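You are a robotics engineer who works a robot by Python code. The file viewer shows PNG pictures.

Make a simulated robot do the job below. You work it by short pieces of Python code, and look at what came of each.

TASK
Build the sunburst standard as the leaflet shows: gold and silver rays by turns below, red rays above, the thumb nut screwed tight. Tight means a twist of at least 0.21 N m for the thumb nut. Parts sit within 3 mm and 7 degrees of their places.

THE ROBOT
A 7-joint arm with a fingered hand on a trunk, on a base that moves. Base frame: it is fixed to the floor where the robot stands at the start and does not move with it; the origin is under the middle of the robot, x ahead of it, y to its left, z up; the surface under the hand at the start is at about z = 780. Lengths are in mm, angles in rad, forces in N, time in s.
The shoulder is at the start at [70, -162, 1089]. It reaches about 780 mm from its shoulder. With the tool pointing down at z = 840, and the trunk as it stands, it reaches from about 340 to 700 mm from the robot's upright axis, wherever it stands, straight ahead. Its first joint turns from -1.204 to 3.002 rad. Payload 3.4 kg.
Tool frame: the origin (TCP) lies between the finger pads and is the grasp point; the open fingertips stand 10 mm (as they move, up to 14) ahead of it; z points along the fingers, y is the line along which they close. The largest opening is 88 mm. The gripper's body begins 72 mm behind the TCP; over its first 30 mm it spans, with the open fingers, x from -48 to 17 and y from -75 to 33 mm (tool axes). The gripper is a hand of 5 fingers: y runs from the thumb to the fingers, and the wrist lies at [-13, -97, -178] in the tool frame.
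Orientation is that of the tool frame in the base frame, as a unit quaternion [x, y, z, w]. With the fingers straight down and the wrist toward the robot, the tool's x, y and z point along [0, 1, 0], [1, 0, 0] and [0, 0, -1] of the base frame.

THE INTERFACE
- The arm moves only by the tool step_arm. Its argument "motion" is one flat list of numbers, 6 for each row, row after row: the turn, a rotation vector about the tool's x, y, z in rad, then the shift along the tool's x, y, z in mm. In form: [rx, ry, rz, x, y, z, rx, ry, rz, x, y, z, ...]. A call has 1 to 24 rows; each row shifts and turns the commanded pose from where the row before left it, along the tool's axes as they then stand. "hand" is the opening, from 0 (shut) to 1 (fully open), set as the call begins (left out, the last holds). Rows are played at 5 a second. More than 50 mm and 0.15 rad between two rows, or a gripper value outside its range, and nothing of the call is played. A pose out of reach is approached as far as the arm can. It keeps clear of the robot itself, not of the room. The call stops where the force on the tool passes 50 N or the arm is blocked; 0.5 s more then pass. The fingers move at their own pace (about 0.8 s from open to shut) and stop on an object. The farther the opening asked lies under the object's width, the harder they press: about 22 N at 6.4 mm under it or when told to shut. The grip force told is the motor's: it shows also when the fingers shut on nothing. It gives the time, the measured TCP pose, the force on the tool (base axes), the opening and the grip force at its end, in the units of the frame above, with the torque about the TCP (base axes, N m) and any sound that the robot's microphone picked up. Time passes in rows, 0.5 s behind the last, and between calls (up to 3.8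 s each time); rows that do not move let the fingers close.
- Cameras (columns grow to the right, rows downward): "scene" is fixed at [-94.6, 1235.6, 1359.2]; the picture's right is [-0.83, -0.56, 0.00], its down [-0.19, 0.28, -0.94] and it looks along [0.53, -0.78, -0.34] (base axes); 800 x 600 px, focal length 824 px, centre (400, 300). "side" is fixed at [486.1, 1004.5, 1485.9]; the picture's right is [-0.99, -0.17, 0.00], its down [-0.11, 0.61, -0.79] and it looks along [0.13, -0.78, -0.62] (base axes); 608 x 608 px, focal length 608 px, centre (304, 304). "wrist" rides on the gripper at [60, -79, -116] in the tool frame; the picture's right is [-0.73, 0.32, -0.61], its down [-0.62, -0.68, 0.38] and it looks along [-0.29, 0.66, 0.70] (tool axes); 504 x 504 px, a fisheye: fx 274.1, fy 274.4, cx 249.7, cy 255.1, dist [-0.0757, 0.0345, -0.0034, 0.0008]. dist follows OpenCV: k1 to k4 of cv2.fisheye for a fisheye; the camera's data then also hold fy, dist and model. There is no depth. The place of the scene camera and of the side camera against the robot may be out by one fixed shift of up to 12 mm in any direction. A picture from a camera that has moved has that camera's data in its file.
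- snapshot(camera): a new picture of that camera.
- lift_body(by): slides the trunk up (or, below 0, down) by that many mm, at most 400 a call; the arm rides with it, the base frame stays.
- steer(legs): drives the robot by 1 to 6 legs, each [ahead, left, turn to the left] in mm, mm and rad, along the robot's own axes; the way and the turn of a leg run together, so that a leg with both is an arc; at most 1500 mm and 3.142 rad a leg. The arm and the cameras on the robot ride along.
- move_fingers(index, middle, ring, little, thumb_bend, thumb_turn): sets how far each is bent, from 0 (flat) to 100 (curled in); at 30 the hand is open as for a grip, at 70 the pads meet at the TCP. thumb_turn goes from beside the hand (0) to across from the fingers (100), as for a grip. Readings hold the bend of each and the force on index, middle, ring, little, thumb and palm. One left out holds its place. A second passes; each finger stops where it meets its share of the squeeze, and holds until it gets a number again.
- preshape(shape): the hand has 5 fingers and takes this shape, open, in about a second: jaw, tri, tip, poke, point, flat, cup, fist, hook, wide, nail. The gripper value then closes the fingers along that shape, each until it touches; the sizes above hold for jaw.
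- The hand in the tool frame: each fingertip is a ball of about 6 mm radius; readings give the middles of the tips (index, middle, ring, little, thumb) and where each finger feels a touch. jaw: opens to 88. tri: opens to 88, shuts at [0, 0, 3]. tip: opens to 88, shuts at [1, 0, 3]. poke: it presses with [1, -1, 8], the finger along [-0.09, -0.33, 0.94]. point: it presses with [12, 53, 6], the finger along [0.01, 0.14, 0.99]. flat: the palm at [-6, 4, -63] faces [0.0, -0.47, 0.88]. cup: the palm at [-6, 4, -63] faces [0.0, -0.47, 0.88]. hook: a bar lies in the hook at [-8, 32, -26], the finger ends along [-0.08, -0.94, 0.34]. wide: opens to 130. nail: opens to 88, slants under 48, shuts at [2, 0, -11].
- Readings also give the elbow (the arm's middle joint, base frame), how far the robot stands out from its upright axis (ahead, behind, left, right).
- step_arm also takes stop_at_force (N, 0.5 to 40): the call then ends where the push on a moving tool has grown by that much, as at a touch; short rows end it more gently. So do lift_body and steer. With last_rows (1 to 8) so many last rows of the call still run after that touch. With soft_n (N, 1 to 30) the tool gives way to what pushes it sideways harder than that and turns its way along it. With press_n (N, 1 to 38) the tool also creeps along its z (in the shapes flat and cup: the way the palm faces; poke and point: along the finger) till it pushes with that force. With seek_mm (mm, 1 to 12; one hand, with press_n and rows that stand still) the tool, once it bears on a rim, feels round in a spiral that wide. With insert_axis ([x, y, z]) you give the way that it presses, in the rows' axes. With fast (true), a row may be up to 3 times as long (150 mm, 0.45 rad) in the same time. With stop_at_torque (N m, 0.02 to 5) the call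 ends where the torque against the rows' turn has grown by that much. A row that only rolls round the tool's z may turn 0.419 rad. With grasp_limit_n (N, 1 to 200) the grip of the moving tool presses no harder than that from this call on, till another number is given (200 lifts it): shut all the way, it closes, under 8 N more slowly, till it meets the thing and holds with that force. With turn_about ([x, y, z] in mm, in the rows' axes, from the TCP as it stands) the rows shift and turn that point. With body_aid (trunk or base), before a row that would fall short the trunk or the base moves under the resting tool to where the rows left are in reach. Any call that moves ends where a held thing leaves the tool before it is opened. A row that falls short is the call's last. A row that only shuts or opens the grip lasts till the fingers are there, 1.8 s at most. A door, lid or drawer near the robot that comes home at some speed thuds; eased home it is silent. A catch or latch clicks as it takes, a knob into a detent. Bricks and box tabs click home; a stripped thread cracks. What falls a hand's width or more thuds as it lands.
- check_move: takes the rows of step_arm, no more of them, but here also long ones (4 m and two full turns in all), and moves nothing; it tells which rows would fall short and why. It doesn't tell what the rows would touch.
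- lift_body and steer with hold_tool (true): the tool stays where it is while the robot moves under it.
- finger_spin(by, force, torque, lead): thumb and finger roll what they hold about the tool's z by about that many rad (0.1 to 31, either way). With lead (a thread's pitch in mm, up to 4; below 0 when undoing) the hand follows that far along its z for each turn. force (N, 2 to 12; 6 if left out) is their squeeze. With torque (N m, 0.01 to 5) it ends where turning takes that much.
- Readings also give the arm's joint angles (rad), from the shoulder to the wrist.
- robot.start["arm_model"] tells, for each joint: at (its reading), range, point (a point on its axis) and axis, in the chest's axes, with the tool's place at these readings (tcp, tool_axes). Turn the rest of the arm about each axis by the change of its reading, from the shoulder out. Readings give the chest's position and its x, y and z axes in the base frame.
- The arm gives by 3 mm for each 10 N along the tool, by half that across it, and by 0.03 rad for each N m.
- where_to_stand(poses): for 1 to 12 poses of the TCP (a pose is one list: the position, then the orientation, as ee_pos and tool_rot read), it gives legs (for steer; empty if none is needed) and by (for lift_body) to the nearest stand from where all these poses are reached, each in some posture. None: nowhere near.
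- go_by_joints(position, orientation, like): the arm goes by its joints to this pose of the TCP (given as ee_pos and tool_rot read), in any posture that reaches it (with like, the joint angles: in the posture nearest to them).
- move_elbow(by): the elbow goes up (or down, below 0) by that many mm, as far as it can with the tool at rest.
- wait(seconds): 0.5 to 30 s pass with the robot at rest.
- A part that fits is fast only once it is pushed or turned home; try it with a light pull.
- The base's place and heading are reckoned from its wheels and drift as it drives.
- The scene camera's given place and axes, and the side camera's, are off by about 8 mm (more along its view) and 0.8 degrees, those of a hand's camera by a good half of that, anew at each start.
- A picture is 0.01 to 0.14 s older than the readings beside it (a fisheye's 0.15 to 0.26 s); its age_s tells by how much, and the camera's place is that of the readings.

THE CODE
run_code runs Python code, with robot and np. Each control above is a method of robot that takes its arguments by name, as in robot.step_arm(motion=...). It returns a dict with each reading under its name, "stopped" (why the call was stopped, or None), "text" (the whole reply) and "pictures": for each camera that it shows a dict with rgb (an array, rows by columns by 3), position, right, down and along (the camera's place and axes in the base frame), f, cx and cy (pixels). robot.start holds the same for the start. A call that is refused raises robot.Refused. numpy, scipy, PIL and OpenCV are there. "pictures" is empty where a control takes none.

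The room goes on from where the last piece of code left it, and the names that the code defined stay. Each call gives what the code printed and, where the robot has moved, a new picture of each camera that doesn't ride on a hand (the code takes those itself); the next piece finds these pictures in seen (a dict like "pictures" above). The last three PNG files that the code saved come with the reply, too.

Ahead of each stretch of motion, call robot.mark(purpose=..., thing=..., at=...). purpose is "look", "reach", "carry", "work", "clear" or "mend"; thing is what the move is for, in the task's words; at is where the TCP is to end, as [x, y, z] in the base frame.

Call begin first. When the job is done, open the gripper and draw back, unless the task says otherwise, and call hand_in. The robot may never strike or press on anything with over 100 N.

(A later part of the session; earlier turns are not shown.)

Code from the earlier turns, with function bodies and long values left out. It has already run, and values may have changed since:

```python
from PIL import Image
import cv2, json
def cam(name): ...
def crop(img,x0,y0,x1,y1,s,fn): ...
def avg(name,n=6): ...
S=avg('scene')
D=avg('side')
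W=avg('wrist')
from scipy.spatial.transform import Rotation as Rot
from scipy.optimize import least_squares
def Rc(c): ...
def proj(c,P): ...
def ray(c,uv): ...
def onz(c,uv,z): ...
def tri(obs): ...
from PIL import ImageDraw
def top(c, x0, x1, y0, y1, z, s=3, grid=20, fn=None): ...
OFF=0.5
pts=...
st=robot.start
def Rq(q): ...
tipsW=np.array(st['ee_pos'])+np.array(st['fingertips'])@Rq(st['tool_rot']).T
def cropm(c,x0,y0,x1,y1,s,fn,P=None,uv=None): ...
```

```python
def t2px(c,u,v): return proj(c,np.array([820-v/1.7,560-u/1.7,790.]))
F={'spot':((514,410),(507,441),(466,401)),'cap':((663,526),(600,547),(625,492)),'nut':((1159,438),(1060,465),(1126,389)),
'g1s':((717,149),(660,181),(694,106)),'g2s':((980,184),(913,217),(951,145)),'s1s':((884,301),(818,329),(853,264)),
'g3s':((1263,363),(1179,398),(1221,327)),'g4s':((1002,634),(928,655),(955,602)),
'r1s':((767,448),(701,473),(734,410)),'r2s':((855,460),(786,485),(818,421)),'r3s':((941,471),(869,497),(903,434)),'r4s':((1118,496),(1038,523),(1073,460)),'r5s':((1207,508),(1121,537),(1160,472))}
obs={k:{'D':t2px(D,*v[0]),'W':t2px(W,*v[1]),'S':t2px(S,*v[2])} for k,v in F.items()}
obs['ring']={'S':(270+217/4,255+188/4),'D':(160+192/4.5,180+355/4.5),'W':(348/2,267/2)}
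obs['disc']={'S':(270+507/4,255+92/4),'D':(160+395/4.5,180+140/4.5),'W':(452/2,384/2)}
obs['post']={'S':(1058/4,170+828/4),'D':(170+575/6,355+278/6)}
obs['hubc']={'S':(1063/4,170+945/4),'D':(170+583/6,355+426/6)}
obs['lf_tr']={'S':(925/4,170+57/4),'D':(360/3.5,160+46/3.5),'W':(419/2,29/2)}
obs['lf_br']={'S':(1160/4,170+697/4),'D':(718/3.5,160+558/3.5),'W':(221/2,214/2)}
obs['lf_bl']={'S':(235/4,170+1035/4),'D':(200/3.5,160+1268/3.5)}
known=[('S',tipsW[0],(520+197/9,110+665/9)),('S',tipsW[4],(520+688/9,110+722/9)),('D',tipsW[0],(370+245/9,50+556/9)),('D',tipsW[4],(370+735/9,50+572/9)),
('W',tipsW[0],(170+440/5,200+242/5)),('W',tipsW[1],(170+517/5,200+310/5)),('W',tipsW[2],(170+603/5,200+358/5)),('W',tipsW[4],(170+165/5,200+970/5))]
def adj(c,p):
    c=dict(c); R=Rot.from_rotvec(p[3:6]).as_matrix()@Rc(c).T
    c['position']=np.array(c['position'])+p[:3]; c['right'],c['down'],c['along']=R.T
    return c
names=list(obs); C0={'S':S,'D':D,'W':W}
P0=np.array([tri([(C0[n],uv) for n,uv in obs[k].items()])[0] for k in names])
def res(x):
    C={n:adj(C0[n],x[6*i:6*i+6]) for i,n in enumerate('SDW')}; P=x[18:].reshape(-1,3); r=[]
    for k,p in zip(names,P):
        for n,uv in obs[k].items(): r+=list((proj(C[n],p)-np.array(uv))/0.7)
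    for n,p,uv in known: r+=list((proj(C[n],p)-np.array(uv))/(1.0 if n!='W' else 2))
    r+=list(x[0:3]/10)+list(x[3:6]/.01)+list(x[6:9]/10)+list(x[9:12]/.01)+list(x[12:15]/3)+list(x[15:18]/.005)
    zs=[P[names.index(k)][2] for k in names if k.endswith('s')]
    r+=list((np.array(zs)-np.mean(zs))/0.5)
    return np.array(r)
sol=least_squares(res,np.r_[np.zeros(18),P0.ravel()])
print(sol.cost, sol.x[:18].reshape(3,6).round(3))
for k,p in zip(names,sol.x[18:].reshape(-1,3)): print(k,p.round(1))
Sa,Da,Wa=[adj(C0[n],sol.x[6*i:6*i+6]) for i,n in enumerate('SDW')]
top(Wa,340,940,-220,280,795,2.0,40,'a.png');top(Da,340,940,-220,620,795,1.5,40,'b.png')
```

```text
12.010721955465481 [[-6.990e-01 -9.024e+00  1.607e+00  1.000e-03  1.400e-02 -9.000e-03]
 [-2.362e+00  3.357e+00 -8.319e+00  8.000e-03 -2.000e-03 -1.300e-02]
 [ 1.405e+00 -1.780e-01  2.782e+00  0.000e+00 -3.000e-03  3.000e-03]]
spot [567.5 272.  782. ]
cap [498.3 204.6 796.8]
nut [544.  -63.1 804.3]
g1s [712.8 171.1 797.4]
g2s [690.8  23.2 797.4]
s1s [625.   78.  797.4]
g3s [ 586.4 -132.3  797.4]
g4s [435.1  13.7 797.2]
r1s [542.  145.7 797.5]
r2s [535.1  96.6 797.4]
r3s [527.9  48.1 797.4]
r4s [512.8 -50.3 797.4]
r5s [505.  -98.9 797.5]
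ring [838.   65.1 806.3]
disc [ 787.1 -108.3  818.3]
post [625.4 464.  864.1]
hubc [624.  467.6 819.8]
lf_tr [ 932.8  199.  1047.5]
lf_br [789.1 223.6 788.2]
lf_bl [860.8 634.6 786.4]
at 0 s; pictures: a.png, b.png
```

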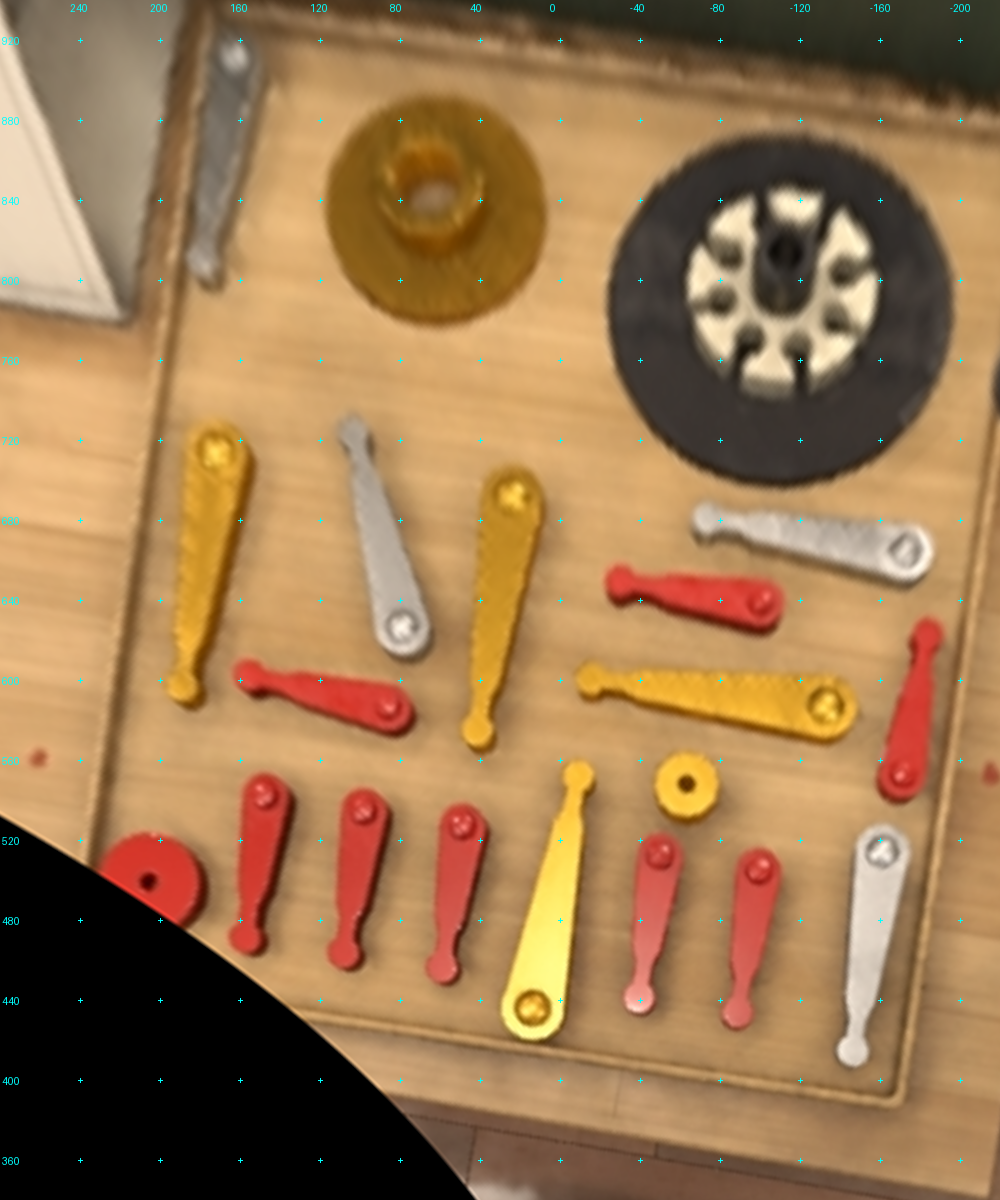

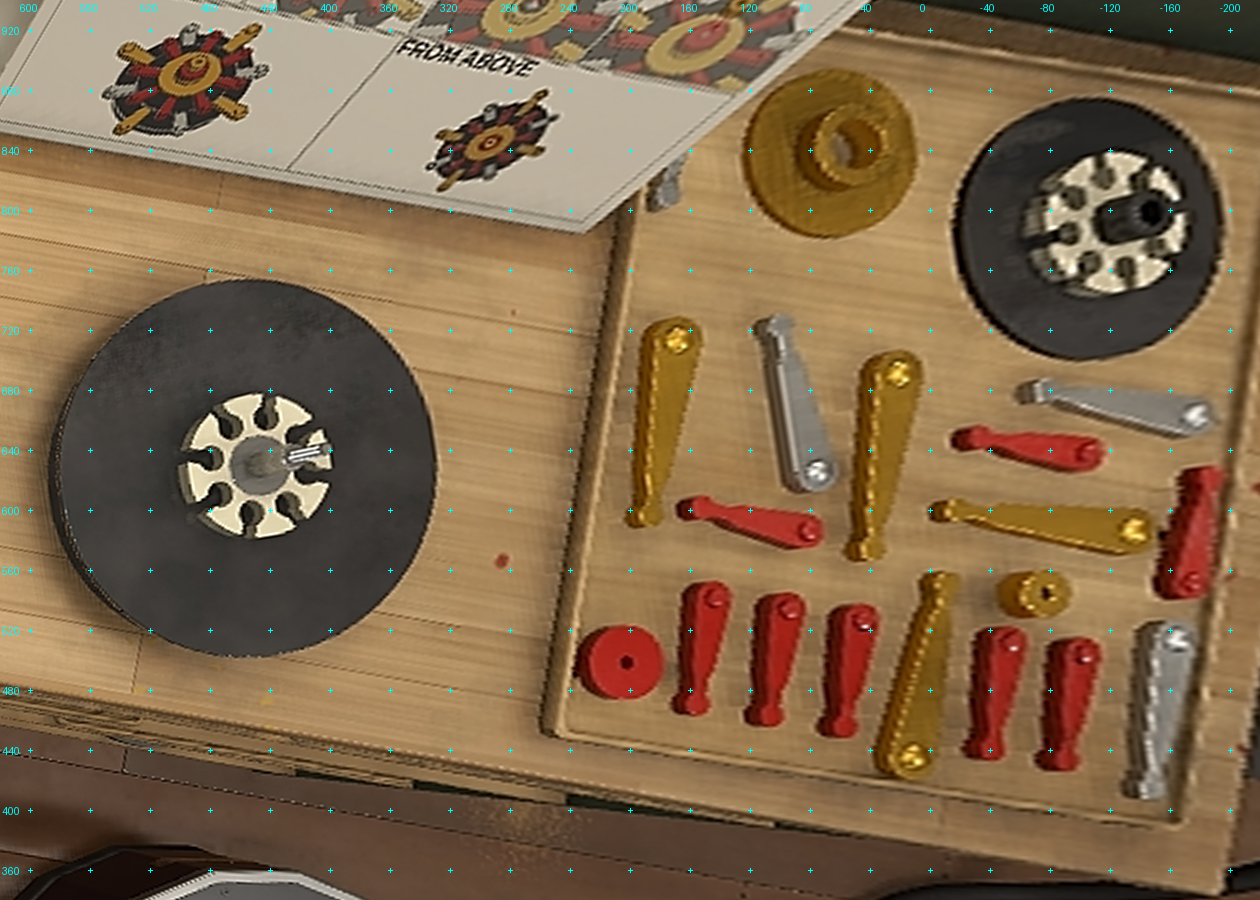

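```python
AM=robot.start['arm_model']
q_at=np.array(AM['at']); RNG=np.array(AM['range']); PT=np.array(AM['point']); AX=np.array(AM['axis']); AX/=np.linalg.norm(AX,axis=1,keepdims=True)
TCP0=np.array(AM['tcp']); RT0=np.array(AM['tool_axes']).T
def rv(a,t): return Rot.from_rotvec(np.asarray(a)*t).as_matrix()
def fk(q):
    R=np.eye(3);p=np.zeros(3);pts=[];axs=[]
    for i in range(7):
        pts.append(R@PT[i]+p); axs.append(R@AX[i])
        Ri=rv(AX[i],q[i]-q_at[i]); p=p+R@(PT[i]-Ri@PT[i]); R=R@Ri
    return R@TCP0+p,R@RT0,np.array(pts),np.array(axs)
p_,R_,pts0,axs0=fk(np.zeros(7))
print(p_.round(1),R_.round(3),pts0.round(1),axs0.round(3),sep='\n')
print(RT0.T@(PT[5]-TCP0))
# bench edge
e1=onz(Da,(452,217),782);e2=onz(Da,(366,545),782);print(e1,e2)
cropm(Da,300,190,480,608,2.4,'a.png',uv=[(452,217),(366,545)])
top(Da,300,560,-260,820,782,1.2,40,'b.png')
top(Sa,300,560,-260,820,782,1.2,40,'c.png')
```

```text
[  40.2 -148.6 -770.1]
[[-0.     0.799 -0.601]
 [ 1.    -0.001 -0.001]
 [-0.002 -0.601 -0.799]]
[[ 6.940e+01 -9.330e+01  2.000e-01]
 [ 6.940e+01 -1.598e+02  3.000e-01]
 [ 6.950e+01 -1.600e+02 -9.240e+01]
 [ 9.810e+01 -1.603e+02 -3.086e+02]
 [ 6.960e+01 -1.605e+02 -3.922e+02]
 [ 6.970e+01 -1.607e+02 -5.698e+02]
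 [ 6.980e+01 -1.608e+02 -6.247e+02]]
[[ 0.    -1.     0.002]
 [-1.     0.    -0.001]
 [ 0.001 -0.002 -1.   ]
 [ 0.    -1.     0.002]
 [ 0.001 -0.002 -1.   ]
 [-0.    -1.     0.002]
 [ 0.001 -0.002 -1.   ]]
[ -12.5477   -96.89516 -177.77217]
[ 346.610156   -215.28473969  782.        ] [473.99581037 601.83777603 782.        ]
at 0 s; pictures: a.png, b.png, c.png
```

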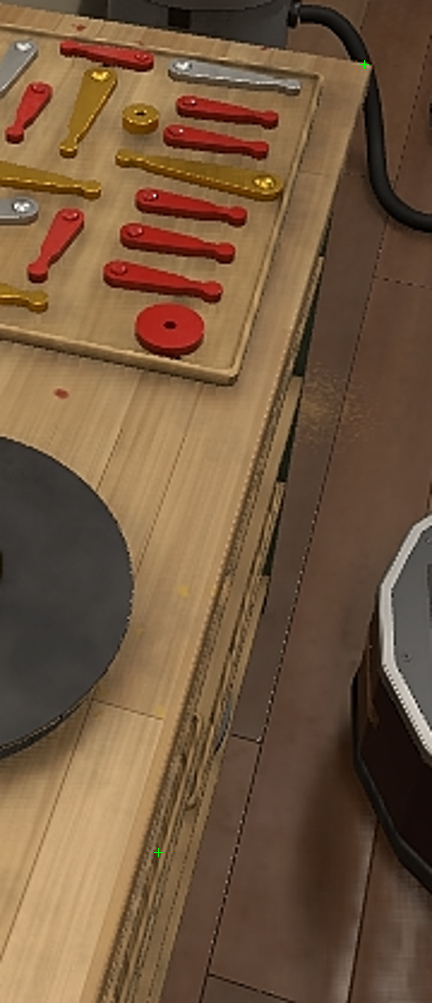

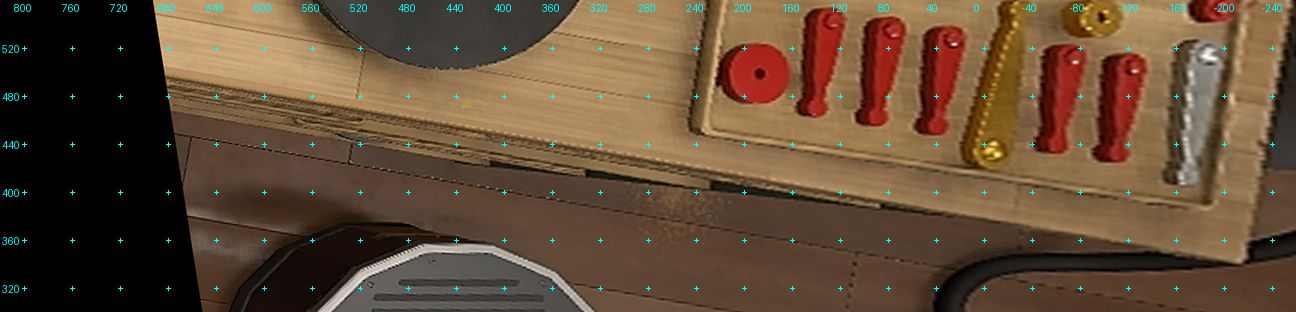

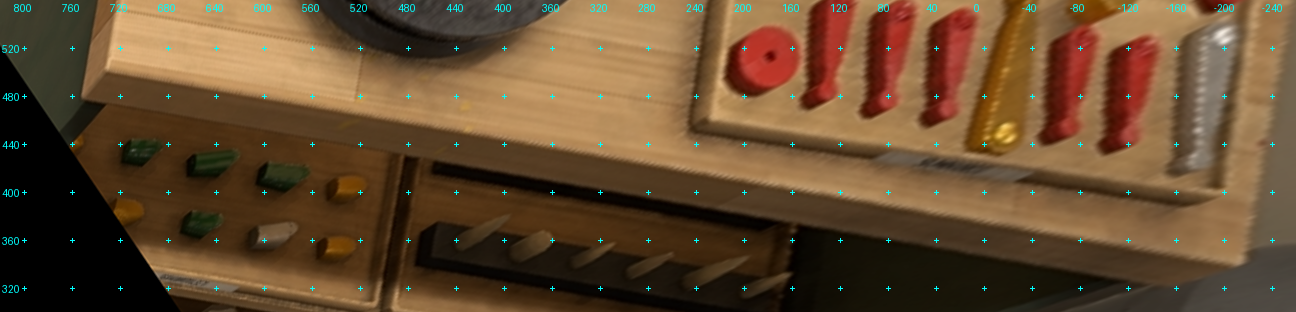

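```python
SH=np.array([69.4,-159.8,0.3]); E0=np.array([28.6,0,-308.9]); W0v=np.array([0,0,-570.1]); WT=np.array([-12.5,-96.9,-177.8])
R0=np.array([[0,0.799,-0.601],[1,0,0],[0,-0.601,-0.799]]); R0=Rot.from_matrix(R0).as_matrix()
def Ry(t): c,s=np.cos(t),np.sin(t); return np.array([[c,0,s],[0,1,0],[-s,0,c]])
def Rz(t): c,s=np.cos(t),np.sin(t); return np.array([[c,-s,0],[s,c,0],[0,0,1]])
def Rx(t): c,s=np.cos(t),np.sin(t); return np.array([[1,0,0],[0,c,-s],[0,s,c]])
q4s=np.linspace(0.2,2.513,300); d4=np.array([np.linalg.norm(E0+Ry(-t)@(W0v-E0)) for t in q4s])
def Rdown(psi_deg):
    a=np.radians(psi_deg); y=np.array([np.cos(a),np.sin(a),0]); z=np.array([0,0,-1.]); return np.array([np.cross(y,z),y,z]).T
PH=np.radians(np.arange(-180,180,4.))
def ik_all(p,R,base,zc):
    Rb=Rz(base[2]); w=Rb.T@(np.asarray(p)+R@WT-np.array([base[0],base[1],zc]))-SH; Rl=Rb.T@R
    d=np.linalg.norm(w)
    if d>d4[5] or d<d4[-1]: return None
    q4=np.interp(-d,-d4[5:],q4s[5:]); wl=E0+Ry(-q4)@(W0v-E0); u=w/d; ul=wl/np.linalg.norm(wl)
    a=np.cross(ul,u); Ra=Rot.from_rotvec(a/np.linalg.norm(a)*np.arctan2(np.linalg.norm(a),ul@u)).as_matrix()
    Rs=Rot.from_rotvec(PH[:,None]*u).as_matrix()@Ra
    e=Rot.from_matrix(Rs).as_euler('YXZ'); q123=-e
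    alt=np.stack([q123[:,0]+np.pi,np.pi-q123[:,1],q123[:,2]+np.pi],1); alt=(alt+np.pi)%(2*np.pi)-np.pi
    Rw=np.transpose(Rs@Ry(-q4),(0,2,1))@Rl@R0.T
    f=-Rot.from_matrix(Rw).as_euler('ZYZ'); f2=np.stack([f[:,0]+np.pi,-f[:,1],f[:,2]+np.pi],1); f2=(f2+np.pi)%(2*np.pi)-np.pi
    el=Rs@E0+SH
    Q=np.concatenate([np.c_[a_,np.full(len(PH),q4),b_] for a_ in (q123,alt) for b_ in (f,f2)])
    EL=np.tile(el,(4,1))
    m=np.minimum(Q-RNG[:,0],RNG[:,1]-Q); m[:,3]=np.minimum(Q[:,3]-0.3,RNG[3,1]-Q[:,3])
    return Q,m.min(1),EL
def marg(p,R,base,zc):
    r=ik_all(p,R,base,zc)
    if r is None: return -1
    Q,m,EL=r
    m=np.where((EL[:,2]+zc>930)&((EL[:,1]<-170)|(EL[:,0]>220)),m,-1)
    return m.max()
import warnings; warnings.filterwarnings('ignore')
r=ik_all(np.array(st['ee_pos']),Rdown(0),(0,-2.6,0),1089); i=np.argmin(np.abs(r[0]-q_at).sum(1)); print(r[0][i],q_at)
RAYS={'G1':((597,188),(714,172)),'G2':((574,41),(693,24)),'G3':((600,-15),(587,-133)),'G4':((552,-9),(436,14)),
'S1':((724,103),(627,79)),'S2':((680,-73),(664,-173)),'S3':((414,-146),(515,-161)),'S4':((808,177),(910,163)),
'R1':((471,157),(543,148)),'R2':((463,108),(536,98)),'R3':((456,58),(529,49)),'R4':((441,-39),(513,-50)),'R5':((434,-88),(506,-99)),
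'R6':((602,156),(587,86)),'R7':((649,-30),(639,-100)),'R8':((624,-183),(552,-170))}
HUB=np.array([625,466.])
def table(base,zc):
    s=''
    for k,(b,t) in RAYS.items():
        b=np.array(b,float);t=np.array(t,float); g=b+(t-b)*.6; be=np.degrees(np.arctan2(*(b-t)[::-1]))
        s+='%s %.2f/%.2f  '%(k,marg([*g,795],Rdown(be-90),base,zc),marg([*g,795],Rdown(be+90),base,zc))
    s+='\n  sockets '
    for th in -9+45*np.arange(8):
        g=HUB+100*np.array([np.cos(np.radians(th)),np.sin(np.radians(th))])
        s+='%d: %.2f/%.2f  '%(th,marg([*g,825],Rdown(th+90),base,zc),marg([*g,825],Rdown(th-90),base,zc))
    s+='\n  red '
    for th in 13.5+45*np.arange(8):
        g=HUB+75*np.array([np.cos(np.radians(th)),np.sin(np.radians(th))])
        s+='%d: %.2f/%.2f  '%(th,marg([*g,835],Rdown(th+90),base,zc),marg([*g,835],Rdown(th-90),base,zc))
    s+='\n  disc %.2f ring %.2f'%(max(marg([787,-108,815],Rdown(a),base,zc) for a in range(-60,60,15)),max(marg([838,65,805],Rdown(a),base,zc) for a in range(-60,60,15)))
    return s
for hd in (0,0.5,0.9):
  for by in (250,330):
    bx=(88+0.167*by)/0.986
    for zc in (1089,1200):
        print((round(bx),by,hd),zc,table((bx,by,hd),zc))
```

```text
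[ 2.21379786  0.8826257  -1.77268032  2.22119565  1.44561784 -1.41011394
  1.34878395] [ 2.21727  0.88139 -1.77413  2.22337  1.4474  -1.41058  1.35176]
(132, 250, 0) 1089 G1 0.64/-0.02  G2 0.51/0.03  G3 0.53/-0.07  G4 -0.02/0.48  S1 0.10/0.30  S2 0.70/-1.00  S3 0.46/0.26  S4 -1.00/-1.00  R1 0.42/0.09  R2 0.42/0.07  R3 0.47/0.04  R4 0.48/0.07  R5 0.53/0.18  R6 0.22/0.02  R7 0.61/-1.00  R8 0.24/0.16  
  sockets -9: -1.00/-1.00  36: -1.00/-1.00  81: -1.00/-1.00  126: -1.00/0.07  171: -1.00/0.39  216: -0.10/0.44  261: 0.25/-1.00  306: 0.52/-1.00  
  red 13: -1.00/-1.00  58: -1.00/-1.00  103: -1.00/-0.04  148: -1.00/0.28  193: -0.33/0.44  238: 0.04/0.07  283: 0.37/-1.00  328: 0.40/-1.00  
  disc 0.67 ring 0.46
(132, 250, 0) 1200 G1 0.71/0.01  G2 0.57/0.10  G3 0.77/-0.13  G4 0.04/0.71  S1 0.16/0.29  S2 0.90/-1.00  S3 0.47/0.20  S4 -1.00/-1.00  R1 0.66/0.08  R2 0.66/0.08  R3 0.71/0.05  R4 0.72/0.03  R5 0.63/0.07  R6 0.27/0.06  R7 0.78/-1.00  R8 0.28/0.09  
  sockets -9: -1.00/-1.00  36: -1.00/-1.00  81: -1.00/-1.00  126: -1.00/0.03  171: -1.00/0.36  216: -0.11/0.39  261: 0.23/-1.00  306: 0.46/-1.00  
  red 13: -1.00/-1.00  58: -1.00/-1.00  103: -1.00/-0.11  148: -1.00/0.26  193: -1.00/0.39  238: 0.01/-1.00  283: 0.36/-1.00  328: 0.31/-1.00  
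  disc 0.31 ring -1.00
(145, 330, 0) 1089 G1 0.57/0.02  G2 0.38/0.05  G3 0.70/-0.14  G4 0.14/0.65  S1 0.09/0.20  S2 0.81/-1.00  S3 0.20/0.40  S4 -1.00/-1.00  R1 0.44/0.04  R2 0.50/0.01  R3 0.50/0.04  R4 0.55/0.23  R5 0.43/0.30  R6 0.29/-0.01  R7 0.73/-1.00  R8 0.42/-1.00  
  sockets -9: 0.44/-1.00  36: -1.00/-1.00  81: -1.00/-0.01  126: -1.00/0.30  171: -0.22/0.63  216: 0.06/0.55  261: 0.27/-0.06  306: 0.64/-1.00  
  red 13: 0.14/-1.00  58: -1.00/-0.08  103: -1.00/0.21  148: -1.00/0.52  193: -0.09/0.67  238: 0.17/0.24  283: 0.41/-1.00  328: 0.67/-1.00  
  disc 0.50 ring 0.53
(145, 330, 0) 1200 G1 0.65/0.07  G2 0.43/0.13  G3 0.93/-1.00  G4 0.03/0.68  S1 0.17/0.16  S2 0.77/-1.00  S3 0.20/0.37  S4 -1.00/-1.00  R1 0.68/0.06  R2 0.73/0.04  R3 0.73/0.03  R4 0.56/0.14  R5 0.42/0.23  R6 0.38/0.05  R7 0.94/-1.00  R8 0.45/-1.00  
  sockets -9: -1.00/-1.00  36: -1.00/-1.00  81: -1.00/-0.06  126: -1.00/0.32  171: -0.23/0.62  216: 0.04/0.58  261: 0.22/-0.08  306: 0.69/-1.00  
  red 13: -1.00/-1.00  58: -1.00/-0.19  103: -1.00/0.21  148: -1.00/0.52  193: -0.11/0.65  238: 0.16/0.26  283: 0.41/-1.00  328: 0.61/-1.00  
  disc -1.00 ring -1.00
(132, 250, 0.5) 1089 G1 0.69/0.08  G2 0.69/0.29  G3 0.44/0.16  G4 0.07/0.41  S1 0.19/0.34  S2 0.67/-1.00  S3 0.38/0.31  S4 -1.00/-1.00  R1 0.20/0.05  R2 0.25/0.14  R3 0.35/0.09  R4 0.48/0.11  R5 0.50/0.17  R6 0.08/0.16  R7 0.56/-0.04  R8 0.67/0.15  
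  sockets -9: 0.71/-1.00  36: -1.00/-1.00  81: -1.00/0.23  126: -1.00/0.40  171: -0.09/0.52  216: 0.11/0.62  261: 0.13/0.11  306: 0.53/-1.00  
  red 13: 0.55/-1.00  58: -1.00/0.11  103: -1.00/0.31  148: -0.38/0.53  193: 0.01/0.66  238: 0.13/0.36  283: 0.29/-0.22  328: 0.68/-1.00  
  disc 0.83 ring 0.78
(132, 250, 0.5) 1200 G1 0.88/0.13  G2 0.71/0.30  G3 0.60/0.10  G4 0.19/0.65  S1 0.20/0.48  S2 0.72/-1.00  S3 0.40/0.52  S4 -1.00/-1.00  R1 0.46/0.04  R2 0.50/0.03  R3 0.59/0.10  R4 0.81/0.29  R5 0.66/0.40  R6 0.22/0.22  R7 0.79/-0.11  R8 0.63/0.08  
  sockets -9: 0.63/-1.00  36: -1.00/-1.00  81: -1.00/0.24  126: -1.00/0.43  171: -0.08/0.72  216: 0.08/0.68  261: 0.15/0.17  306: 0.64/-1.00  
  red 13: 0.35/-1.00  58: -1.00/0.15  103: -1.00/0.33  148: -1.00/0.59  193: 0.02/0.79  238: 0.12/0.42  283: 0.32/-1.00  328: 0.81/-1.00  
  disc 0.76 ring 0.74
(145, 330, 0.5) 1089 G1 0.64/0.18  G2 0.49/0.44  G3 0.55/0.08  G4 0.12/0.47  S1 0.33/0.35  S2 0.66/-1.00  S3 0.06/0.52  S4 -1.00/-1.00  R1 0.30/0.10  R2 0.40/0.08  R3 0.49/0.08  R4 0.49/0.22  R5 0.32/0.33  R6 0.11/0.28  R7 0.57/-0.17  R8 0.67/-1.00  
  sockets -9: 0.72/-0.09  36: 0.26/0.03  81: -1.00/0.21  126: -0.14/0.33  171: 0.05/0.27  216: 0.09/0.51  261: 0.06/0.14  306: 0.49/-0.14  
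  red 13: 0.60/-0.05  58: 0.10/0.14  103: -0.17/0.26  148: -0.05/0.33  193: 0.07/0.44  238: 0.08/0.34  283: 0.25/-0.05  328: 0.67/-0.13  
  disc 0.80 ring 0.81
(145, 330, 0.5) 1200 G1 0.82/0.21  G2 0.51/0.43  G3 0.76/-0.01  G4 0.34/0.73  S1 0.32/0.34  S2 0.85/-1.00  S3 0.03/0.52  S4 -1.00/-1.00  R1 0.55/0.07  R2 0.64/0.14  R3 0.78/0.25  R4 0.53/0.46  R5 0.32/0.50  R6 0.38/0.16  R7 0.60/-1.00  R8 0.60/-1.00  
  sockets -9: 0.83/-1.00  36: -1.00/0.09  81: -1.00/0.22  126: -0.14/0.35  171: 0.08/0.48  216: 0.08/0.67  261: 0.07/0.24  306: 0.65/-0.13  
  red 13: 0.66/-0.01  58: -0.03/0.15  103: -1.00/0.26  148: -0.01/0.52  193: 0.09/0.62  238: 0.05/0.44  283: 0.30/0.02  328: 0.83/-0.13  
  disc 0.51 ring 0.71
(132, 250, 0.9) 1089 G1 0.64/0.40  G2 0.55/0.58  G3 0.52/0.19  G4 0.04/0.45  S1 0.48/0.45  S2 0.62/-1.00  S3 0.15/0.42  S4 -1.00/-1.00  R1 0.21/0.05  R2 0.30/0.01  R3 0.44/0.01  R4 0.30/0.13  R5 0.19/0.24  R6 0.03/0.41  R7 0.51/-0.01  R8 0.74/-0.14  
  sockets -9: 0.75/-0.09  36: 0.32/0.11  81: -0.26/0.15  126: -0.14/0.29  171: -0.01/0.26  216: -0.01/0.47  261: 0.18/0.19  306: 0.45/-0.09  
  red 13: 0.60/0.16  58: 0.14/0.07  103: -0.16/0.19  148: -0.05/0.32  193: -0.02/0.40  238: 0.04/0.33  283: 0.28/0.04  328: 0.62/-0.11  
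  disc 0.69 ring 0.80
(132, 250, 0.9) 1200 G1 0.92/0.39  G2 0.53/0.57  G3 0.50/0.18  G4 0.32/0.39  S1 0.48/0.49  S2 0.71/-1.00  S3 0.10/0.64  S4 -1.00/-1.00  R1 0.46/0.19  R2 0.55/0.26  R3 0.60/0.29  R4 0.18/0.39  R5 0.10/0.49  R6 0.31/0.33  R7 0.57/-0.10  R8 0.85/-1.00  
  sockets -9: 0.93/-1.00  36: 0.11/0.19  81: -1.00/0.21  126: -0.16/0.32  171: 0.06/0.47  216: 0.06/0.67  261: 0.05/0.28  306: 0.64/-0.09  
  red 13: 0.73/0.20  58: 0.11/0.13  103: -1.00/0.25  148: 0.02/0.51  193: 0.05/0.59  238: 0.02/0.50  283: 0.25/0.06  328: 0.80/-0.11  
  disc 0.73 ring 0.87
(145, 330, 0.9) 1089 G1 0.55/0.52  G2 0.35/0.64  G3 0.34/0.03  G4 0.17/0.19  S1 0.49/0.26  S2 0.44/-1.00  S3 -0.40/0.69  S4 -1.00/0.14  R1 0.38/-1.00  R2 0.47/0.03  R3 0.37/0.09  R4 0.16/0.31  R5 0.08/0.46  R6 0.14/0.38  R7 0.54/-0.27  R8 0.83/-1.00  
  sockets -9: 0.74/0.23  36: 0.39/0.08  81: 0.09/0.10  126: 0.03/0.17  171: 0.02/0.05  216: 0.05/0.32  261: -1.00/0.37  306: 0.32/0.09  
  red 13: 0.59/0.13  58: 0.25/0.04  103: 0.03/0.13  148: -0.00/0.09  193: 0.02/0.23  238: 0.07/0.54  283: 0.10/0.16  328: 0.47/0.13  
  disc 0.70 ring 0.74
(145, 330, 0.9) 1200 G1 0.77/0.49  G2 0.19/0.61  G3 0.39/-1.00  G4 0.43/0.11  S1 0.58/0.25  S2 0.59/-1.00  S3 -1.00/0.63  S4 -1.00/-1.00  R1 0.62/0.28  R2 0.48/0.31  R3 0.27/0.36  R4 0.08/0.55  R5 0.02/0.70  R6 0.35/0.42  R7 0.55/-1.00  R8 0.33/-1.00  
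  sockets -9: 0.94/0.25  36: 0.47/0.13  81: 0.15/0.15  126: 0.11/0.25  171: 0.12/0.28  216: -0.02/0.52  261: 0.11/0.27  306: 0.52/0.12  
  red 13: 0.76/0.18  58: 0.33/0.11  103: 0.13/0.16  148: 0.09/0.30  193: 0.05/0.43  238: -0.05/0.51  283: 0.25/0.11  328: 0.65/0.18  
  disc 0.36 ring 0.78
at 0 s; pictures: none, as the robot has not moved
```

```python
from scipy.optimize import linear_sum_assignment
import time
def uv_(d): return np.array([np.cos(np.radians(d)),np.sin(np.radians(d))])
def evalstand(base,zc,verbose=False):
    pk={}
    for k,(b,t) in RAYS.items():
        b=np.array(b,float);t=np.array(t,float); g=b+(t-b)*.58; be=np.degrees(np.arctan2(*(b-t)[::-1]))
        if k=='S4':
            pk[k]=(max(marg([*g,795],Rdown(be-90)@Ry(np.radians(a)),base,zc) for a in (0,-10,-20)),-1)
        else: pk[k]=(marg([*g,795],Rdown(be-90),base,zc),marg([*g,795],Rdown(be+90),base,zc))
    out=[];worst=9;tot=0
    for c,ths,r,z in (('G',-9+90*np.arange(4),100,825),('S',36+90*np.arange(4),90,825),('R',13.5+45*np.arange(8),72,835)):
        ks=[k for k in RAYS if k[0]==c]
        sm=[[min(marg([*(HUB+r*uv_(th)),z],Rdown(th+s*90),base,zc),marg([*(HUB+r*uv_(th)),z+60],Rdown(th+s*90),base,zc)) for s in (1,-1)] for th in ths]
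        M=np.array([[[min(pk[k][s],sm[j][s]) for s in (0,1)] for j in range(len(ths))] for k in ks])
        Mb=M.max(2); a,b=linear_sum_assignment(np.exp(-10*np.minimum(Mb,.45)))
        for i,j in zip(a,b):
            out.append((ks[i],ths[j],'+-'[M[i,j].argmax()],round(Mb[i,j],2))); worst=min(worst,Mb[i,j]); tot+=np.exp(-10*min(Mb[i,j],.45))
    dm=max(marg([787,-108,815],Rdown(a),base,zc) for a in (-30,0,30))
    return worst,tot,dm,out
t0=time.time();RES=[]
for hd in (0.4,0.6,0.8,1.0):
  for by in (200,240,280,320):
    bx=(88+0.167*by)/0.986
    for zc in (1089,1160,1230):
        w,tot,dm,out=evalstand((bx,by,hd),zc); RES.append((tot,w,dm,round(bx),by,hd,zc,out))
RES.sort(key=lambda r:r[0])
for r in RES[:8]: print(np.round(r[:7],2),[(a,float(b),c,float(d)) for a,b,c,d in r[7]])
print(time.time()-t0)
```

```text
[1.17e+00 1.40e-01 7.80e-01 1.37e+02 2.80e+02 8.00e-01 1.16e+03] [('G1', -9.0, '+', 0.73), ('G2', 171.0, '-', 0.24), ('G3', 261.0, '-', 0.14), ('G4', 81.0, '-', 0.17), ('S1', 126.0, '-', 0.29), ('S2', 306.0, '+', 0.43), ('S3', 216.0, '-', 0.5), ('S4', 36.0, '+', 0.34), ('R1', 283.5, '+', 0.21), ('R2', 13.5, '+', 0.48), ('R3', 103.5, '-', 0.18), ('R4', 148.5, '-', 0.3), ('R5', 193.5, '-', 0.4), ('R6', 238.5, '-', 0.35), ('R7', 58.5, '+', 0.19), ('R8', 328.5, '+', 0.6)]
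[1.22e+00 1.40e-01 8.20e-01 1.30e+02 2.40e+02 1.00e+00 1.16e+03] [('G1', -9.0, '+', 0.75), ('G2', 171.0, '-', 0.25), ('G3', 261.0, '-', 0.22), ('G4', 81.0, '-', 0.14), ('S1', 126.0, '-', 0.25), ('S2', 306.0, '+', 0.43), ('S3', 216.0, '-', 0.5), ('S4', 36.0, '+', 0.37), ('R1', 103.5, '-', 0.17), ('R2', 13.5, '+', 0.46), ('R3', 58.5, '+', 0.18), ('R4', 148.5, '-', 0.29), ('R5', 238.5, '-', 0.34), ('R6', 193.5, '-', 0.41), ('R7', 328.5, '+', 0.6), ('R8', 283.5, '+', 0.18)]
[1.40e+00 1.30e-01 6.80e-01 1.43e+02 3.20e+02 6.00e-01 1.16e+03] [('G1', 81.0, '-', 0.19), ('G2', 261.0, '-', 0.16), ('G3', -9.0, '+', 0.69), ('G4', 171.0, '-', 0.25), ('S1', 126.0, '-', 0.3), ('S2', 306.0, '+', 0.45), ('S3', 216.0, '-', 0.53), ('S4', 36.0, '+', 0.13), ('R1', 58.5, '+', 0.17), ('R2', 148.5, '-', 0.21), ('R3', 103.5, '-', 0.22), ('R4', 238.5, '-', 0.35), ('R5', 193.5, '-', 0.42), ('R6', 283.5, '+', 0.21), ('R7', 328.5, '+', 0.63), ('R8', 13.5, '+', 0.6)]
[1.47e+00 9.00e-02 8.50e-01 1.30e+02 2.40e+02 8.00e-01 1.16e+03] [('G1', -9.0, '+', 0.75), ('G2', 171.0, '-', 0.36), ('G3', 81.0, '-', 0.18), ('G4', 261.0, '-', 0.16), ('S1', 216.0, '-', 0.53), ('S2', 306.0, '+', 0.48), ('S3', 126.0, '-', 0.32), ('S4', 36.0, '+', 0.22), ('R1', 283.5, '+', 0.2), ('R2', 103.5, '-', 0.19), ('R3', 58.5, '-', 0.09), ('R4', 148.5, '-', 0.25), ('R5', 193.5, '-', 0.33), ('R6', 238.5, '-', 0.28), ('R7', 328.5, '+', 0.51), ('R8', 13.5, '+', 0.61)]
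[1.54e+00 1.10e-01 8.20e-01 1.37e+02 2.80e+02 6.00e-01 1.16e+03] [('G1', 81.0, '-', 0.2), ('G2', 171.0, '-', 0.37), ('G3', -9.0, '+', 0.61), ('G4', 261.0, '-', 0.16), ('S1', 126.0, '-', 0.35), ('S2', 306.0, '+', 0.5), ('S3', 216.0, '-', 0.51), ('S4', 36.0, '+', 0.14), ('R1', 283.5, '+', 0.22), ('R2', 58.5, '-', 0.11), ('R3', 238.5, '-', 0.21), ('R4', 148.5, '-', 0.29), ('R5', 193.5, '-', 0.37), ('R6', 103.5, '-', 0.16), ('R7', 328.5, '+', 0.7), ('R8', 13.5, '+', 0.6)]
[1.63e+00 1.30e-01 5.70e-01 1.43e+02 3.20e+02 8.00e-01 1.16e+03] [('G1', 171.0, '-', 0.13), ('G2', 261.0, '-', 0.21), ('G3', -9.0, '+', 0.53), ('G4', 81.0, '-', 0.13), ('S1', 126.0, '-', 0.23), ('S2', 36.0, '+', 0.41), ('S3', 216.0, '-', 0.42), ('S4', 306.0, '+', 0.25), ('R1', 283.5, '+', 0.17), ('R2', 103.5, '-', 0.15), ('R3', 58.5, '+', 0.25), ('R4', 238.5, '-', 0.32), ('R5', 193.5, '-', 0.31), ('R6', 148.5, '-', 0.18), ('R7', 328.5, '+', 0.52), ('R8', 13.5, '+', 0.62)]
[1.65e+00 7.00e-02 7.80e-01 1.23e+02 2.00e+02 1.00e+00 1.16e+03] [('G1', -9.0, '+', 0.74), ('G2', 171.0, '-', 0.37), ('G3', 81.0, '-', 0.17), ('G4', 261.0, '-', 0.14), ('S1', 216.0, '-', 0.56), ('S2', 306.0, '+', 0.44), ('S3', 126.0, '-', 0.32), ('S4', 36.0, '+', 0.19), ('R1', 103.5, '-', 0.2), ('R2', 283.5, '+', 0.2), ('R3', 58.5, '-', 0.07), ('R4', 148.5, '-', 0.23), ('R5', 238.5, '-', 0.31), ('R6', 193.5, '-', 0.46), ('R7', 13.5, '+', 0.49), ('R8', 328.5, '+', 0.66)]
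[1.81e+00 9.00e-02 6.70e-01 1.37e+02 2.80e+02 1.00e+00 1.16e+03] [('G1', 171.0, '-', 0.14), ('G2', 261.0, '-', 0.2), ('G3', 81.0, '-', 0.09), ('G4', -9.0, '+', 0.27), ('S1', 126.0, '-', 0.22), ('S2', 36.0, '+', 0.41), ('S3', 216.0, '-', 0.42), ('S4', 306.0, '+', 0.32), ('R1', 283.5, '+', 0.18), ('R2', 58.5, '+', 0.25), ('R3', 103.5, '-', 0.12), ('R4', 193.5, '-', 0.31), ('R5', 148.5, '-', 0.19), ('R6', 238.5, '-', 0.43), ('R7', 13.5, '+', 0.5), ('R8', 328.5, '+', 0.52)]
4.798807621002197
at 0 s; pictures: none, as the robot has not moved
```

```python
def branch(p,R,base,zc,b=None):
    r=ik_all(p,R,base,zc)
    if r is None: return None
    Q,m,EL=r
    ok=(EL[:,2]+zc>930)&((EL[:,1]<-170)|(EL[:,0]>220))&(m>-0.0)
    return Q[ok],m[ok],EL[ok]
def yawmap(p,base,zc):
    s=''
    for a in range(-180,180,15):
        r=branch(p,Rdown(a),base,zc)
        if r is None or len(r[0])==0: s+='  .  '; continue
        Q,m,EL=r; k=Q[:,5]<0
        s+=' %s/%s '%tuple(('%d'%min(9,m[kk].max()*20) if kk.any() else '-') for kk in (k,~k))
    return s
for base,zc in (((137,280,0.8),1160),((143,320,0.5),1160),((137,280,0.8),1240)):
    print(base,zc); print(' '*10+''.join('%4d '%a for a in range(-180,180,15)))
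    for n,p in (('R3',[498,53,795]),('G1',[665,180,795]),('G2',[643,31,795]),('G3',[592,-83,795]),('R6',[593,115,795]),('mid',[580,280,900]),('h261',[610,370,830]),('h171',[530,480,830]),('h81',[640,560,830]),('h-9',[720,450,830])):
        print('%-10s'%n+yawmap(p,base,zc))
for a in (-120,-90,-45,0,45,90,135,170):
    Q,m,EL=branch([620,100,850],Rdown(a),(137,280,.8),1160); k=np.where(Q[:,5]<0)[0]
    if len(k): i=k[m[k].argmax()]; print(a,Q[i].round(2),EL[i].round())
```

```text
(137, 280, 0.8) 1160
          -180 -165 -150 -135 -120 -105  -90  -75  -60  -45  -30  -15    0   15   30   45   60   75   90  105  120  135  150  165 
R3         6/9  7/9  8/9  7/7  6/6  4/4  2/2  1/1  1/0  0/-  1/-  2/2  3/3  4/4  5/6  3/8  3/9  4/9  5/9  6/9  7/9  8/9  9/9  7/9 
G1         2/2  3/3  4/4  6/6  8/8  7/7  6/6  6/6  5/5  5/5  6/5  7/1  7/1  8/5  9/7  9/9  9/9  8/9  7/9  7/9  7/8  4/4  3/3  1/1 
G2         3/3  4/4  6/6  8/8  9/9  9/9  9/9  9/9  9/8  8/4  9/2  9/4  9/8  9/9  7/9  9/9  8/9  7/9  5/9  3/6  3/4  2/3  1/2  1/1 
G3         3/4  5/7  7/9  9/9  9/9  9/9  9/9  9/8  9/4  9/3  9/6  8/9  7/9  6/9  6/8  6/7  5/5  4/4  2/2   .    .    .   -/0  1/2 
R6         5/6  6/6  7/7  9/9  8/8  7/7  7/5  6/5  5/5  4/3  3/-  4/-  4/3  6/6  7/7  9/9  6/9  6/9  7/9  7/9  8/9  7/9  6/9  6/7 
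mid        5/6  5/5  4/4  3/3  2/3  2/3  1/3  0/2  0/2  0/1   .    .    .    .    .   0/0  1/1  3/3  5/5  7/7  9/9  9/9  7/9  6/8 
h261       3/3  2/2  2/2  3/3  2/2  1/1  0/0  -/0  -/0   .    .    .   0/0  3/2  4/2  5/5  6/6  8/5  9/6  9/9  9/9  9/9  7/7  5/5 
h171       6/6  4/4  3/3  2/2  1/1  1/1  1/1  0/1  -/1  -/1  -/0  1/1  0/0  1/1  2/2  4/2  5/3  6/6  7/7  9/4  9/9  9/9  9/9  8/8 
h81         .    .    .    .    .    .    .   -/0  0/0  1/1  2/2  3/3  4/4  5/5  8/8  9/8  9/9  9/9  9/4  9/9  9/9  8/8  4/4   .  
h-9         .    .    .    .    .    .   2/2  2/3  1/2  1/1  2/2  4/4  5/5  7/7  9/8  9/9  9/8  9/4  9/9  9/9  7/9  3/4   .    .  
(143, 320, 0.5) 1160
          -180 -165 -150 -135 -120 -105  -90  -75  -60  -45  -30  -15    0   15   30   45   60   75   90  105  120  135  150  165 
R3         6/7  7/7  7/7  6/6  5/5  5/3  3/3  2/2  1/1  1/-  1/-  2/2  3/3  5/5  6/6  6/8  6/9  7/9  7/9  9/9  9/9  8/9  8/9  7/8 
G1         0/0  2/2  4/4  5/5  4/4  4/4  3/3  2/2  2/2  2/2  3/3  5/2  9/2  9/5  9/9  9/4  9/9  9/9  9/9  9/9  6/7  4/4  2/2  0/0 
G2         1/1  3/3  6/6  8/8  9/9  8/8  7/6  7/6  8/7  8/5  9/2  9/4  9/6  9/9  9/9  9/9  8/9  7/9  7/7  4/4  2/2  0/0   .    .  
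G3         2/2  5/5  8/8  9/9  9/9  9/8  9/9  9/9  9/5  9/4  9/5  9/9  9/9  9/9  9/9  9/9  8/9  3/6  2/2  -/0   .    .    .    .  
R6         4/4  5/5  6/6  6/6  5/5  4/4  3/3  3/3  3/2  4/1  4/0  5/-  5/3  6/6  8/8  9/9  9/9  8/9  7/9  8/9  6/6  4/4  3/3  3/3 
mid        2/2  2/2  1/1  0/0  0/0   .    .   -/0  -/0  0/0  1/1   .    .    .   0/0  1/1  3/3  5/5  7/7  9/9  8/8  6/6  4/4  3/3 
h261       2/2  1/1  0/0  0/0  0/0  -/0  -/1  -/1  -/0  1/1  0/0  1/1  1/1  4/3  6/3  6/6  8/8  9/4  9/7  9/9  9/9  9/9  7/7  4/4 
h171       5/5  3/3  2/2  1/1  1/1  0/0  0/1  -/1  -/1  -/1  0/2  1/1  1/1  2/2  3/3  5/3  6/4  7/7  9/8  9/5  9/9  9/9  9/9  8/8 
h81         .    .    .    .    .    .    .    .    .   1/1  2/2  4/4  5/5  6/6  8/8  9/9  9/9  9/7  9/5  9/9  9/9  6/7  1/1   .  
h-9         .    .    .    .    .    .   -/0   .   1/1  2/2  3/3  4/4  6/6  8/8  9/9  9/9  9/6  9/6  9/9  9/9  6/7  1/1   .    .  
(137, 280, 0.8) 1240
          -180 -165 -150 -135 -120 -105  -90  -75  -60  -45  -30  -15    0   15   30   45   60   75   90  105  120  135  150  165 
R3         5/9  5/9  6/6  7/7  7/7  6/6  5/3  5/2  4/0  4/-  5/-  4/3  4/4  5/5  7/7  6/7  5/9  4/9  3/9  2/9  2/9  1/9  4/9  4/9 
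G1         2/2  2/2  4/4  6/6  8/8  7/7  6/6  6/6  5/4  5/4  5/2  7/-  9/-  9/3  9/6  9/9  9/9  9/9  9/9  9/9  7/9  5/6  4/4  3/3 
G2         0/2  3/3  5/5  7/7  9/9  9/9  9/9  9/6  9/5  9/1  7/-  9/1  9/6  9/9  9/9  8/9  7/7  7/9  6/9  4/6  2/3  1/1  0/1  -/1 
G3         3/3  5/5  5/7  7/8  9/9  9/9  9/9  9/6  8/1  7/0  9/3  9/9  9/9  8/9  7/8  6/7  6/6  4/4  0/0   .    .    .    .    .  
R6         5/5  4/5  6/6  7/7  8/8  7/7  6/6  5/3  5/4  5/1  6/-  6/-  9/1  9/6  9/9  8/9  7/9  7/9  6/9  6/7  6/9  7/9  7/8  6/6 
mid        3/3  4/4  4/4  3/3  2/2  1/1  0/0  0/0   .    .    .   0/-  1/-  1/-  1/1  3/3  4/4  6/6  8/8  9/9  9/9  9/9  6/6  4/4 
h261       5/5  3/3  2/2  3/3  2/2  2/2  0/1  0/1  -/1  0/1  1/1  1/1  2/2  4/-  8/-  9/2  9/6  9/7  9/9  9/9  9/9  9/9  9/9  6/6 
h171       7/7  5/5  3/3  3/3  2/2  1/1  1/1  0/1  -/1  -/1  -/1  0/1  1/1  1/1  3/1  6/-  9/0  9/5  9/7  9/7  9/9  9/9  9/9  9/9 
h81         .    .    .    .    .    .    .    .   0/0  2/2  3/3  4/4  5/5  6/6  9/5  9/4  9/7  9/9  9/7  9/9  9/9  7/8   .    .  
h-9         .    .    .    .    .    .    .   4/4  2/3  3/3  4/4  5/5  7/7  9/5  9/4  9/7  9/9  9/8  9/9  9/9  7/8   .    .    .  
-120 [ 1.56  0.09  2.04  1.89 -2.09 -0.81  1.28] [ 375. -213.  -16.]
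-90 [ 1.58  0.02  2.1   2.1  -1.54 -0.5   0.37] [ 378. -190.  -11.]
-45 [ 1.06 -0.11  1.8   2.32 -0.62 -1.21 -0.69] [ 338. -154. -156.]
0 [ 2.02  0.69  2.21  2.29 -0.62 -1.16 -2.6 ] [ 279. -373.   81.]
45 [ 0.98  2.12 -1.89  2.03  2.29 -0.08 -0.88] [ -51. -437.   70.]
90 [ 1.43  2.06 -2.    1.72  2.35 -0.87 -1.6 ] [ -52. -445.    6.]
135 [ 0.48  1.81 -1.32  1.51  2.58 -1.16 -2.35] [  54. -466.   45.]
170 [ 1.92  0.67  2.31  1.51 -2.6  -1.19  2.61] [ 291. -368.   61.]
at 0 s; pictures: none, as the robot has not moved
```

```python
PH=np.radians(np.arange(-180,180,5.))
def states(p,R,base,zc):
    r=ik_all(p,R,base,zc)
    if r is None: return None
    Q,m,EL=r
    ok=(EL[:,2]+zc>950)&((EL[:,1]<-170)|(EL[:,0]>220))&(m>0)&(Q[:,2]<1.0)
    if not ok.any(): return None
    return Q[ok],m[ok]
def dp(path,base,zc,init=None):
    prev=init
    for p,R in path:
        s=states(p,R,base,zc)
        if s is None: return None
        Q,m=s
        if prev is None:
            k=Q[:,5]<0
            if not k.any(): return None
            prev=(Q[k],m[k]); continue
        d=np.abs(Q[:,None]-prev[0][None]).max(2)<0.55
        v=np.minimum(np.where(d,prev[1][None],-1).max(1),m); k=v>0
        if not k.any(): return None
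        prev=(Q[k],v[k])
    return prev
HOME=np.array([660,230,890.]); HPSI=45
def reach_from_home(g,psi,base,zc,tilt=0):
    psi=(psi-HPSI+180)%360-180+HPSI
    g=np.array(g,float); up=g+[0,0,60]; n=max(8,int(abs(psi-HPSI)/12))
    path=[(HOME+(up-HOME)*t,Rdown(HPSI+(psi-HPSI)*t)@Ry(np.radians(tilt*t))) for t in np.linspace(0,1,n)]+[(g,Rdown(psi)@Ry(np.radians(tilt)))]
    r=dp(path,base,zc)
    return -1 if r is None else r[1].max()
def evalstand2(base,zc):
    pk={}
    for k,(b,t) in RAYS.items():
        b=np.array(b,float);t=np.array(t,float); g=b+(t-b)*.58; be=np.degrees(np.arctan2(*(b-t)[::-1]))
        if k=='S4': pk[k]=(0.5,-1); s4=max(reach_from_home([*g,795],be-90,base,zc,a) for a in (0,-20))
        else: pk[k]=(reach_from_home([*g,795],be-90,base,zc),reach_from_home([*g,795],be+90,base,zc))
    out=[];worst=9;tot=0
    for c,ths,r,z in (('G',-9+90*np.arange(4),100,825),('S',36+90*np.arange(4),90,825),('R',13.5+45*np.arange(8),72,835)):
        ks=[k for k in RAYS if k[0]==c]
        sm=[[reach_from_home([*(HUB+r*uv_(th)),z],th+s*90,base,zc) for s in (1,-1)] for th in ths]
        M=np.array([[[min(pk[k][s],sm[j][s]) for s in (0,1)] for j in range(len(ths))] for k in ks])
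        Mb=M.max(2); a,b=linear_sum_assignment(np.exp(-8*np.clip(Mb,-.1,.45)))
        for i,j in zip(a,b):
            out.append((ks[i],float(ths[j]),'+-'[M[i,j].argmax()],float(round(Mb[i,j],2)))); worst=min(worst,Mb[i,j]); tot+=np.exp(-8*np.clip(Mb[i,j],-.1,.45))
    dm=max(reach_from_home([787,-108,815],a,base,zc) for a in (-30,0,30))
    return tot,worst,dm,s4,out,pk
t0=time.time();RES=[]
for hd in (0.0,0.25,0.5,0.75):
  for by in (240,300,360,420):
   for back in (0,60):
    bx=(88-back+0.167*by)/0.986
    for zc in (1120,1200,1280):
        r=evalstand2((bx,by,hd),zc); RES.append((r[0],r[1],r[2],r[3],round(bx),by,hd,zc,r[4],r[5]))
RES.sort(key=lambda r:r[0])
np.set_printoptions(suppress=True,linewidth=170)
for r in RES[:10]: print(np.round(r[:8],2),[x for x in r[8] if x[3]<0.2])
print(time.time()-t0)
```

```text
[   3.78    0.05   -1.     -1.    160.    420.      0.5  1200.  ] [('G1', 81.0, '+', 0.12), ('G2', 171.0, '-', 0.13), ('G4', 261.0, '-', 0.17), ('S1', 126.0, '+', 0.08), ('S2', 36.0, '+', 0.18), ('R3', 148.5, '-', 0.05), ('R6', 283.5, '+', 0.14), ('R7', 103.5, '+', 0.09)]
[   4.69    0.03    0.09   -1.    160.    420.      0.25 1120.  ] [('G1', 261.0, '+', 0.08), ('G2', 171.0, '-', 0.1), ('S1', 126.0, '-', 0.03), ('R3', 193.5, '-', 0.06), ('R4', 148.5, '-', 0.15), ('R6', 238.5, '+', 0.08), ('R8', 58.5, '+', 0.07)]
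[   4.9     0.03    0.42   -1.    140.    300.      0.75 1200.  ] [('G2', 81.0, '-', 0.11), ('G3', 261.0, '-', 0.04), ('S3', 126.0, '-', 0.12), ('R3', 103.5, '-', 0.03), ('R4', 238.5, '-', 0.04), ('R5', 193.5, '-', 0.07), ('R6', 148.5, '-', 0.15), ('R7', 283.5, '+', 0.13), ('R8', 58.5, '+', 0.19)]
[   5.38   -1.      0.1    -1.    150.    360.      0.75 1200.  ] [('G2', 261.0, '+', -1.0), ('G3', 81.0, '+', 0.13), ('G4', 171.0, '-', 0.13), ('S3', 126.0, '-', 0.13), ('R4', 238.5, '-', 0.11), ('R5', 148.5, '-', 0.11), ('R7', 103.5, '+', 0.09), ('R8', 283.5, '+', 0.18)]
[   5.69   -1.      0.29   -1.     79.    300.      0.5  1120.  ] [('G2', 81.0, '-', 0.05), ('G3', 261.0, '+', 0.17), ('S1', 126.0, '-', 0.09), ('S4', 36.0, '+', -1.0), ('R2', 58.5, '-', 0.12), ('R3', 193.5, '-', 0.16), ('R4', 148.5, '-', 0.16), ('R5', 103.5, '-', 0.19), ('R6', 238.5, '+', 0.09)]
[   5.91    0.01    0.17   -1.    160.    420.      0.5  1120.  ] [('G1', 261.0, '-', 0.06), ('G2', 81.0, '-', 0.16), ('G4', 171.0, '-', 0.03), ('S1', 126.0, '+', 0.01), ('S3', 216.0, '-', 0.19), ('R2', 58.5, '+', 0.18), ('R3', 148.5, '-', 0.02), ('R4', 103.5, '-', 0.1), ('R6', 238.5, '-', 0.07), ('R8', 283.5, '+', 0.1)]
[   6.21   -1.     -1.     -1.    160.    420.      0.25 1200.  ] [('G2', 81.0, '-', 0.05), ('G3', 261.0, '+', 0.08), ('S1', 126.0, '+', -1.0), ('R2', 238.5, '+', 0.04), ('R3', 58.5, '+', 0.11), ('R6', 103.5, '-', 0.02)]
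[   6.37   -1.      0.29   -1.     79.    300.      0.75 1120.  ] [('G3', 261.0, '+', 0.14), ('G4', 81.0, '-', 0.13), ('S1', 126.0, '-', 0.1), ('S4', 36.0, '+', -1.0), ('R1', 238.5, '-', 0.1), ('R2', 58.5, '-', 0.01), ('R3', 193.5, '-', 0.09), ('R4', 148.5, '-', 0.13), ('R5', 103.5, '-', 0.17), ('R6', 283.5, '+', 0.19)]
[   6.5   -1.    -1.    -1.   100.   420.     0.5 1120. ] [('G1', 261.0, '+', 0.17), ('S1', 36.0, '+', 0.1), ('S2', 126.0, '+', -1.0), ('R1', 238.5, '-', 0.13), ('R8', 58.5, '+', -1.0)]
[   6.59   -1.      0.4     0.19  150.    360.      0.5  1120.  ] [('G1', 261.0, '-', 0.06), ('G2', 171.0, '-', 0.14), ('G4', 81.0, '-', 0.16), ('S1', 216.0, '-', 0.16), ('S3', 126.0, '-', 0.14), ('R1', 148.5, '+', -1.0), ('R2', 58.5, '+', 0.11), ('R4', 103.5, '-', 0.02), ('R5', 193.5, '-', 0.07), ('R8', 283.5, '+', 0.19)]
62.88457417488098
at 0 s; pictures: none, as the robot has not moved
```

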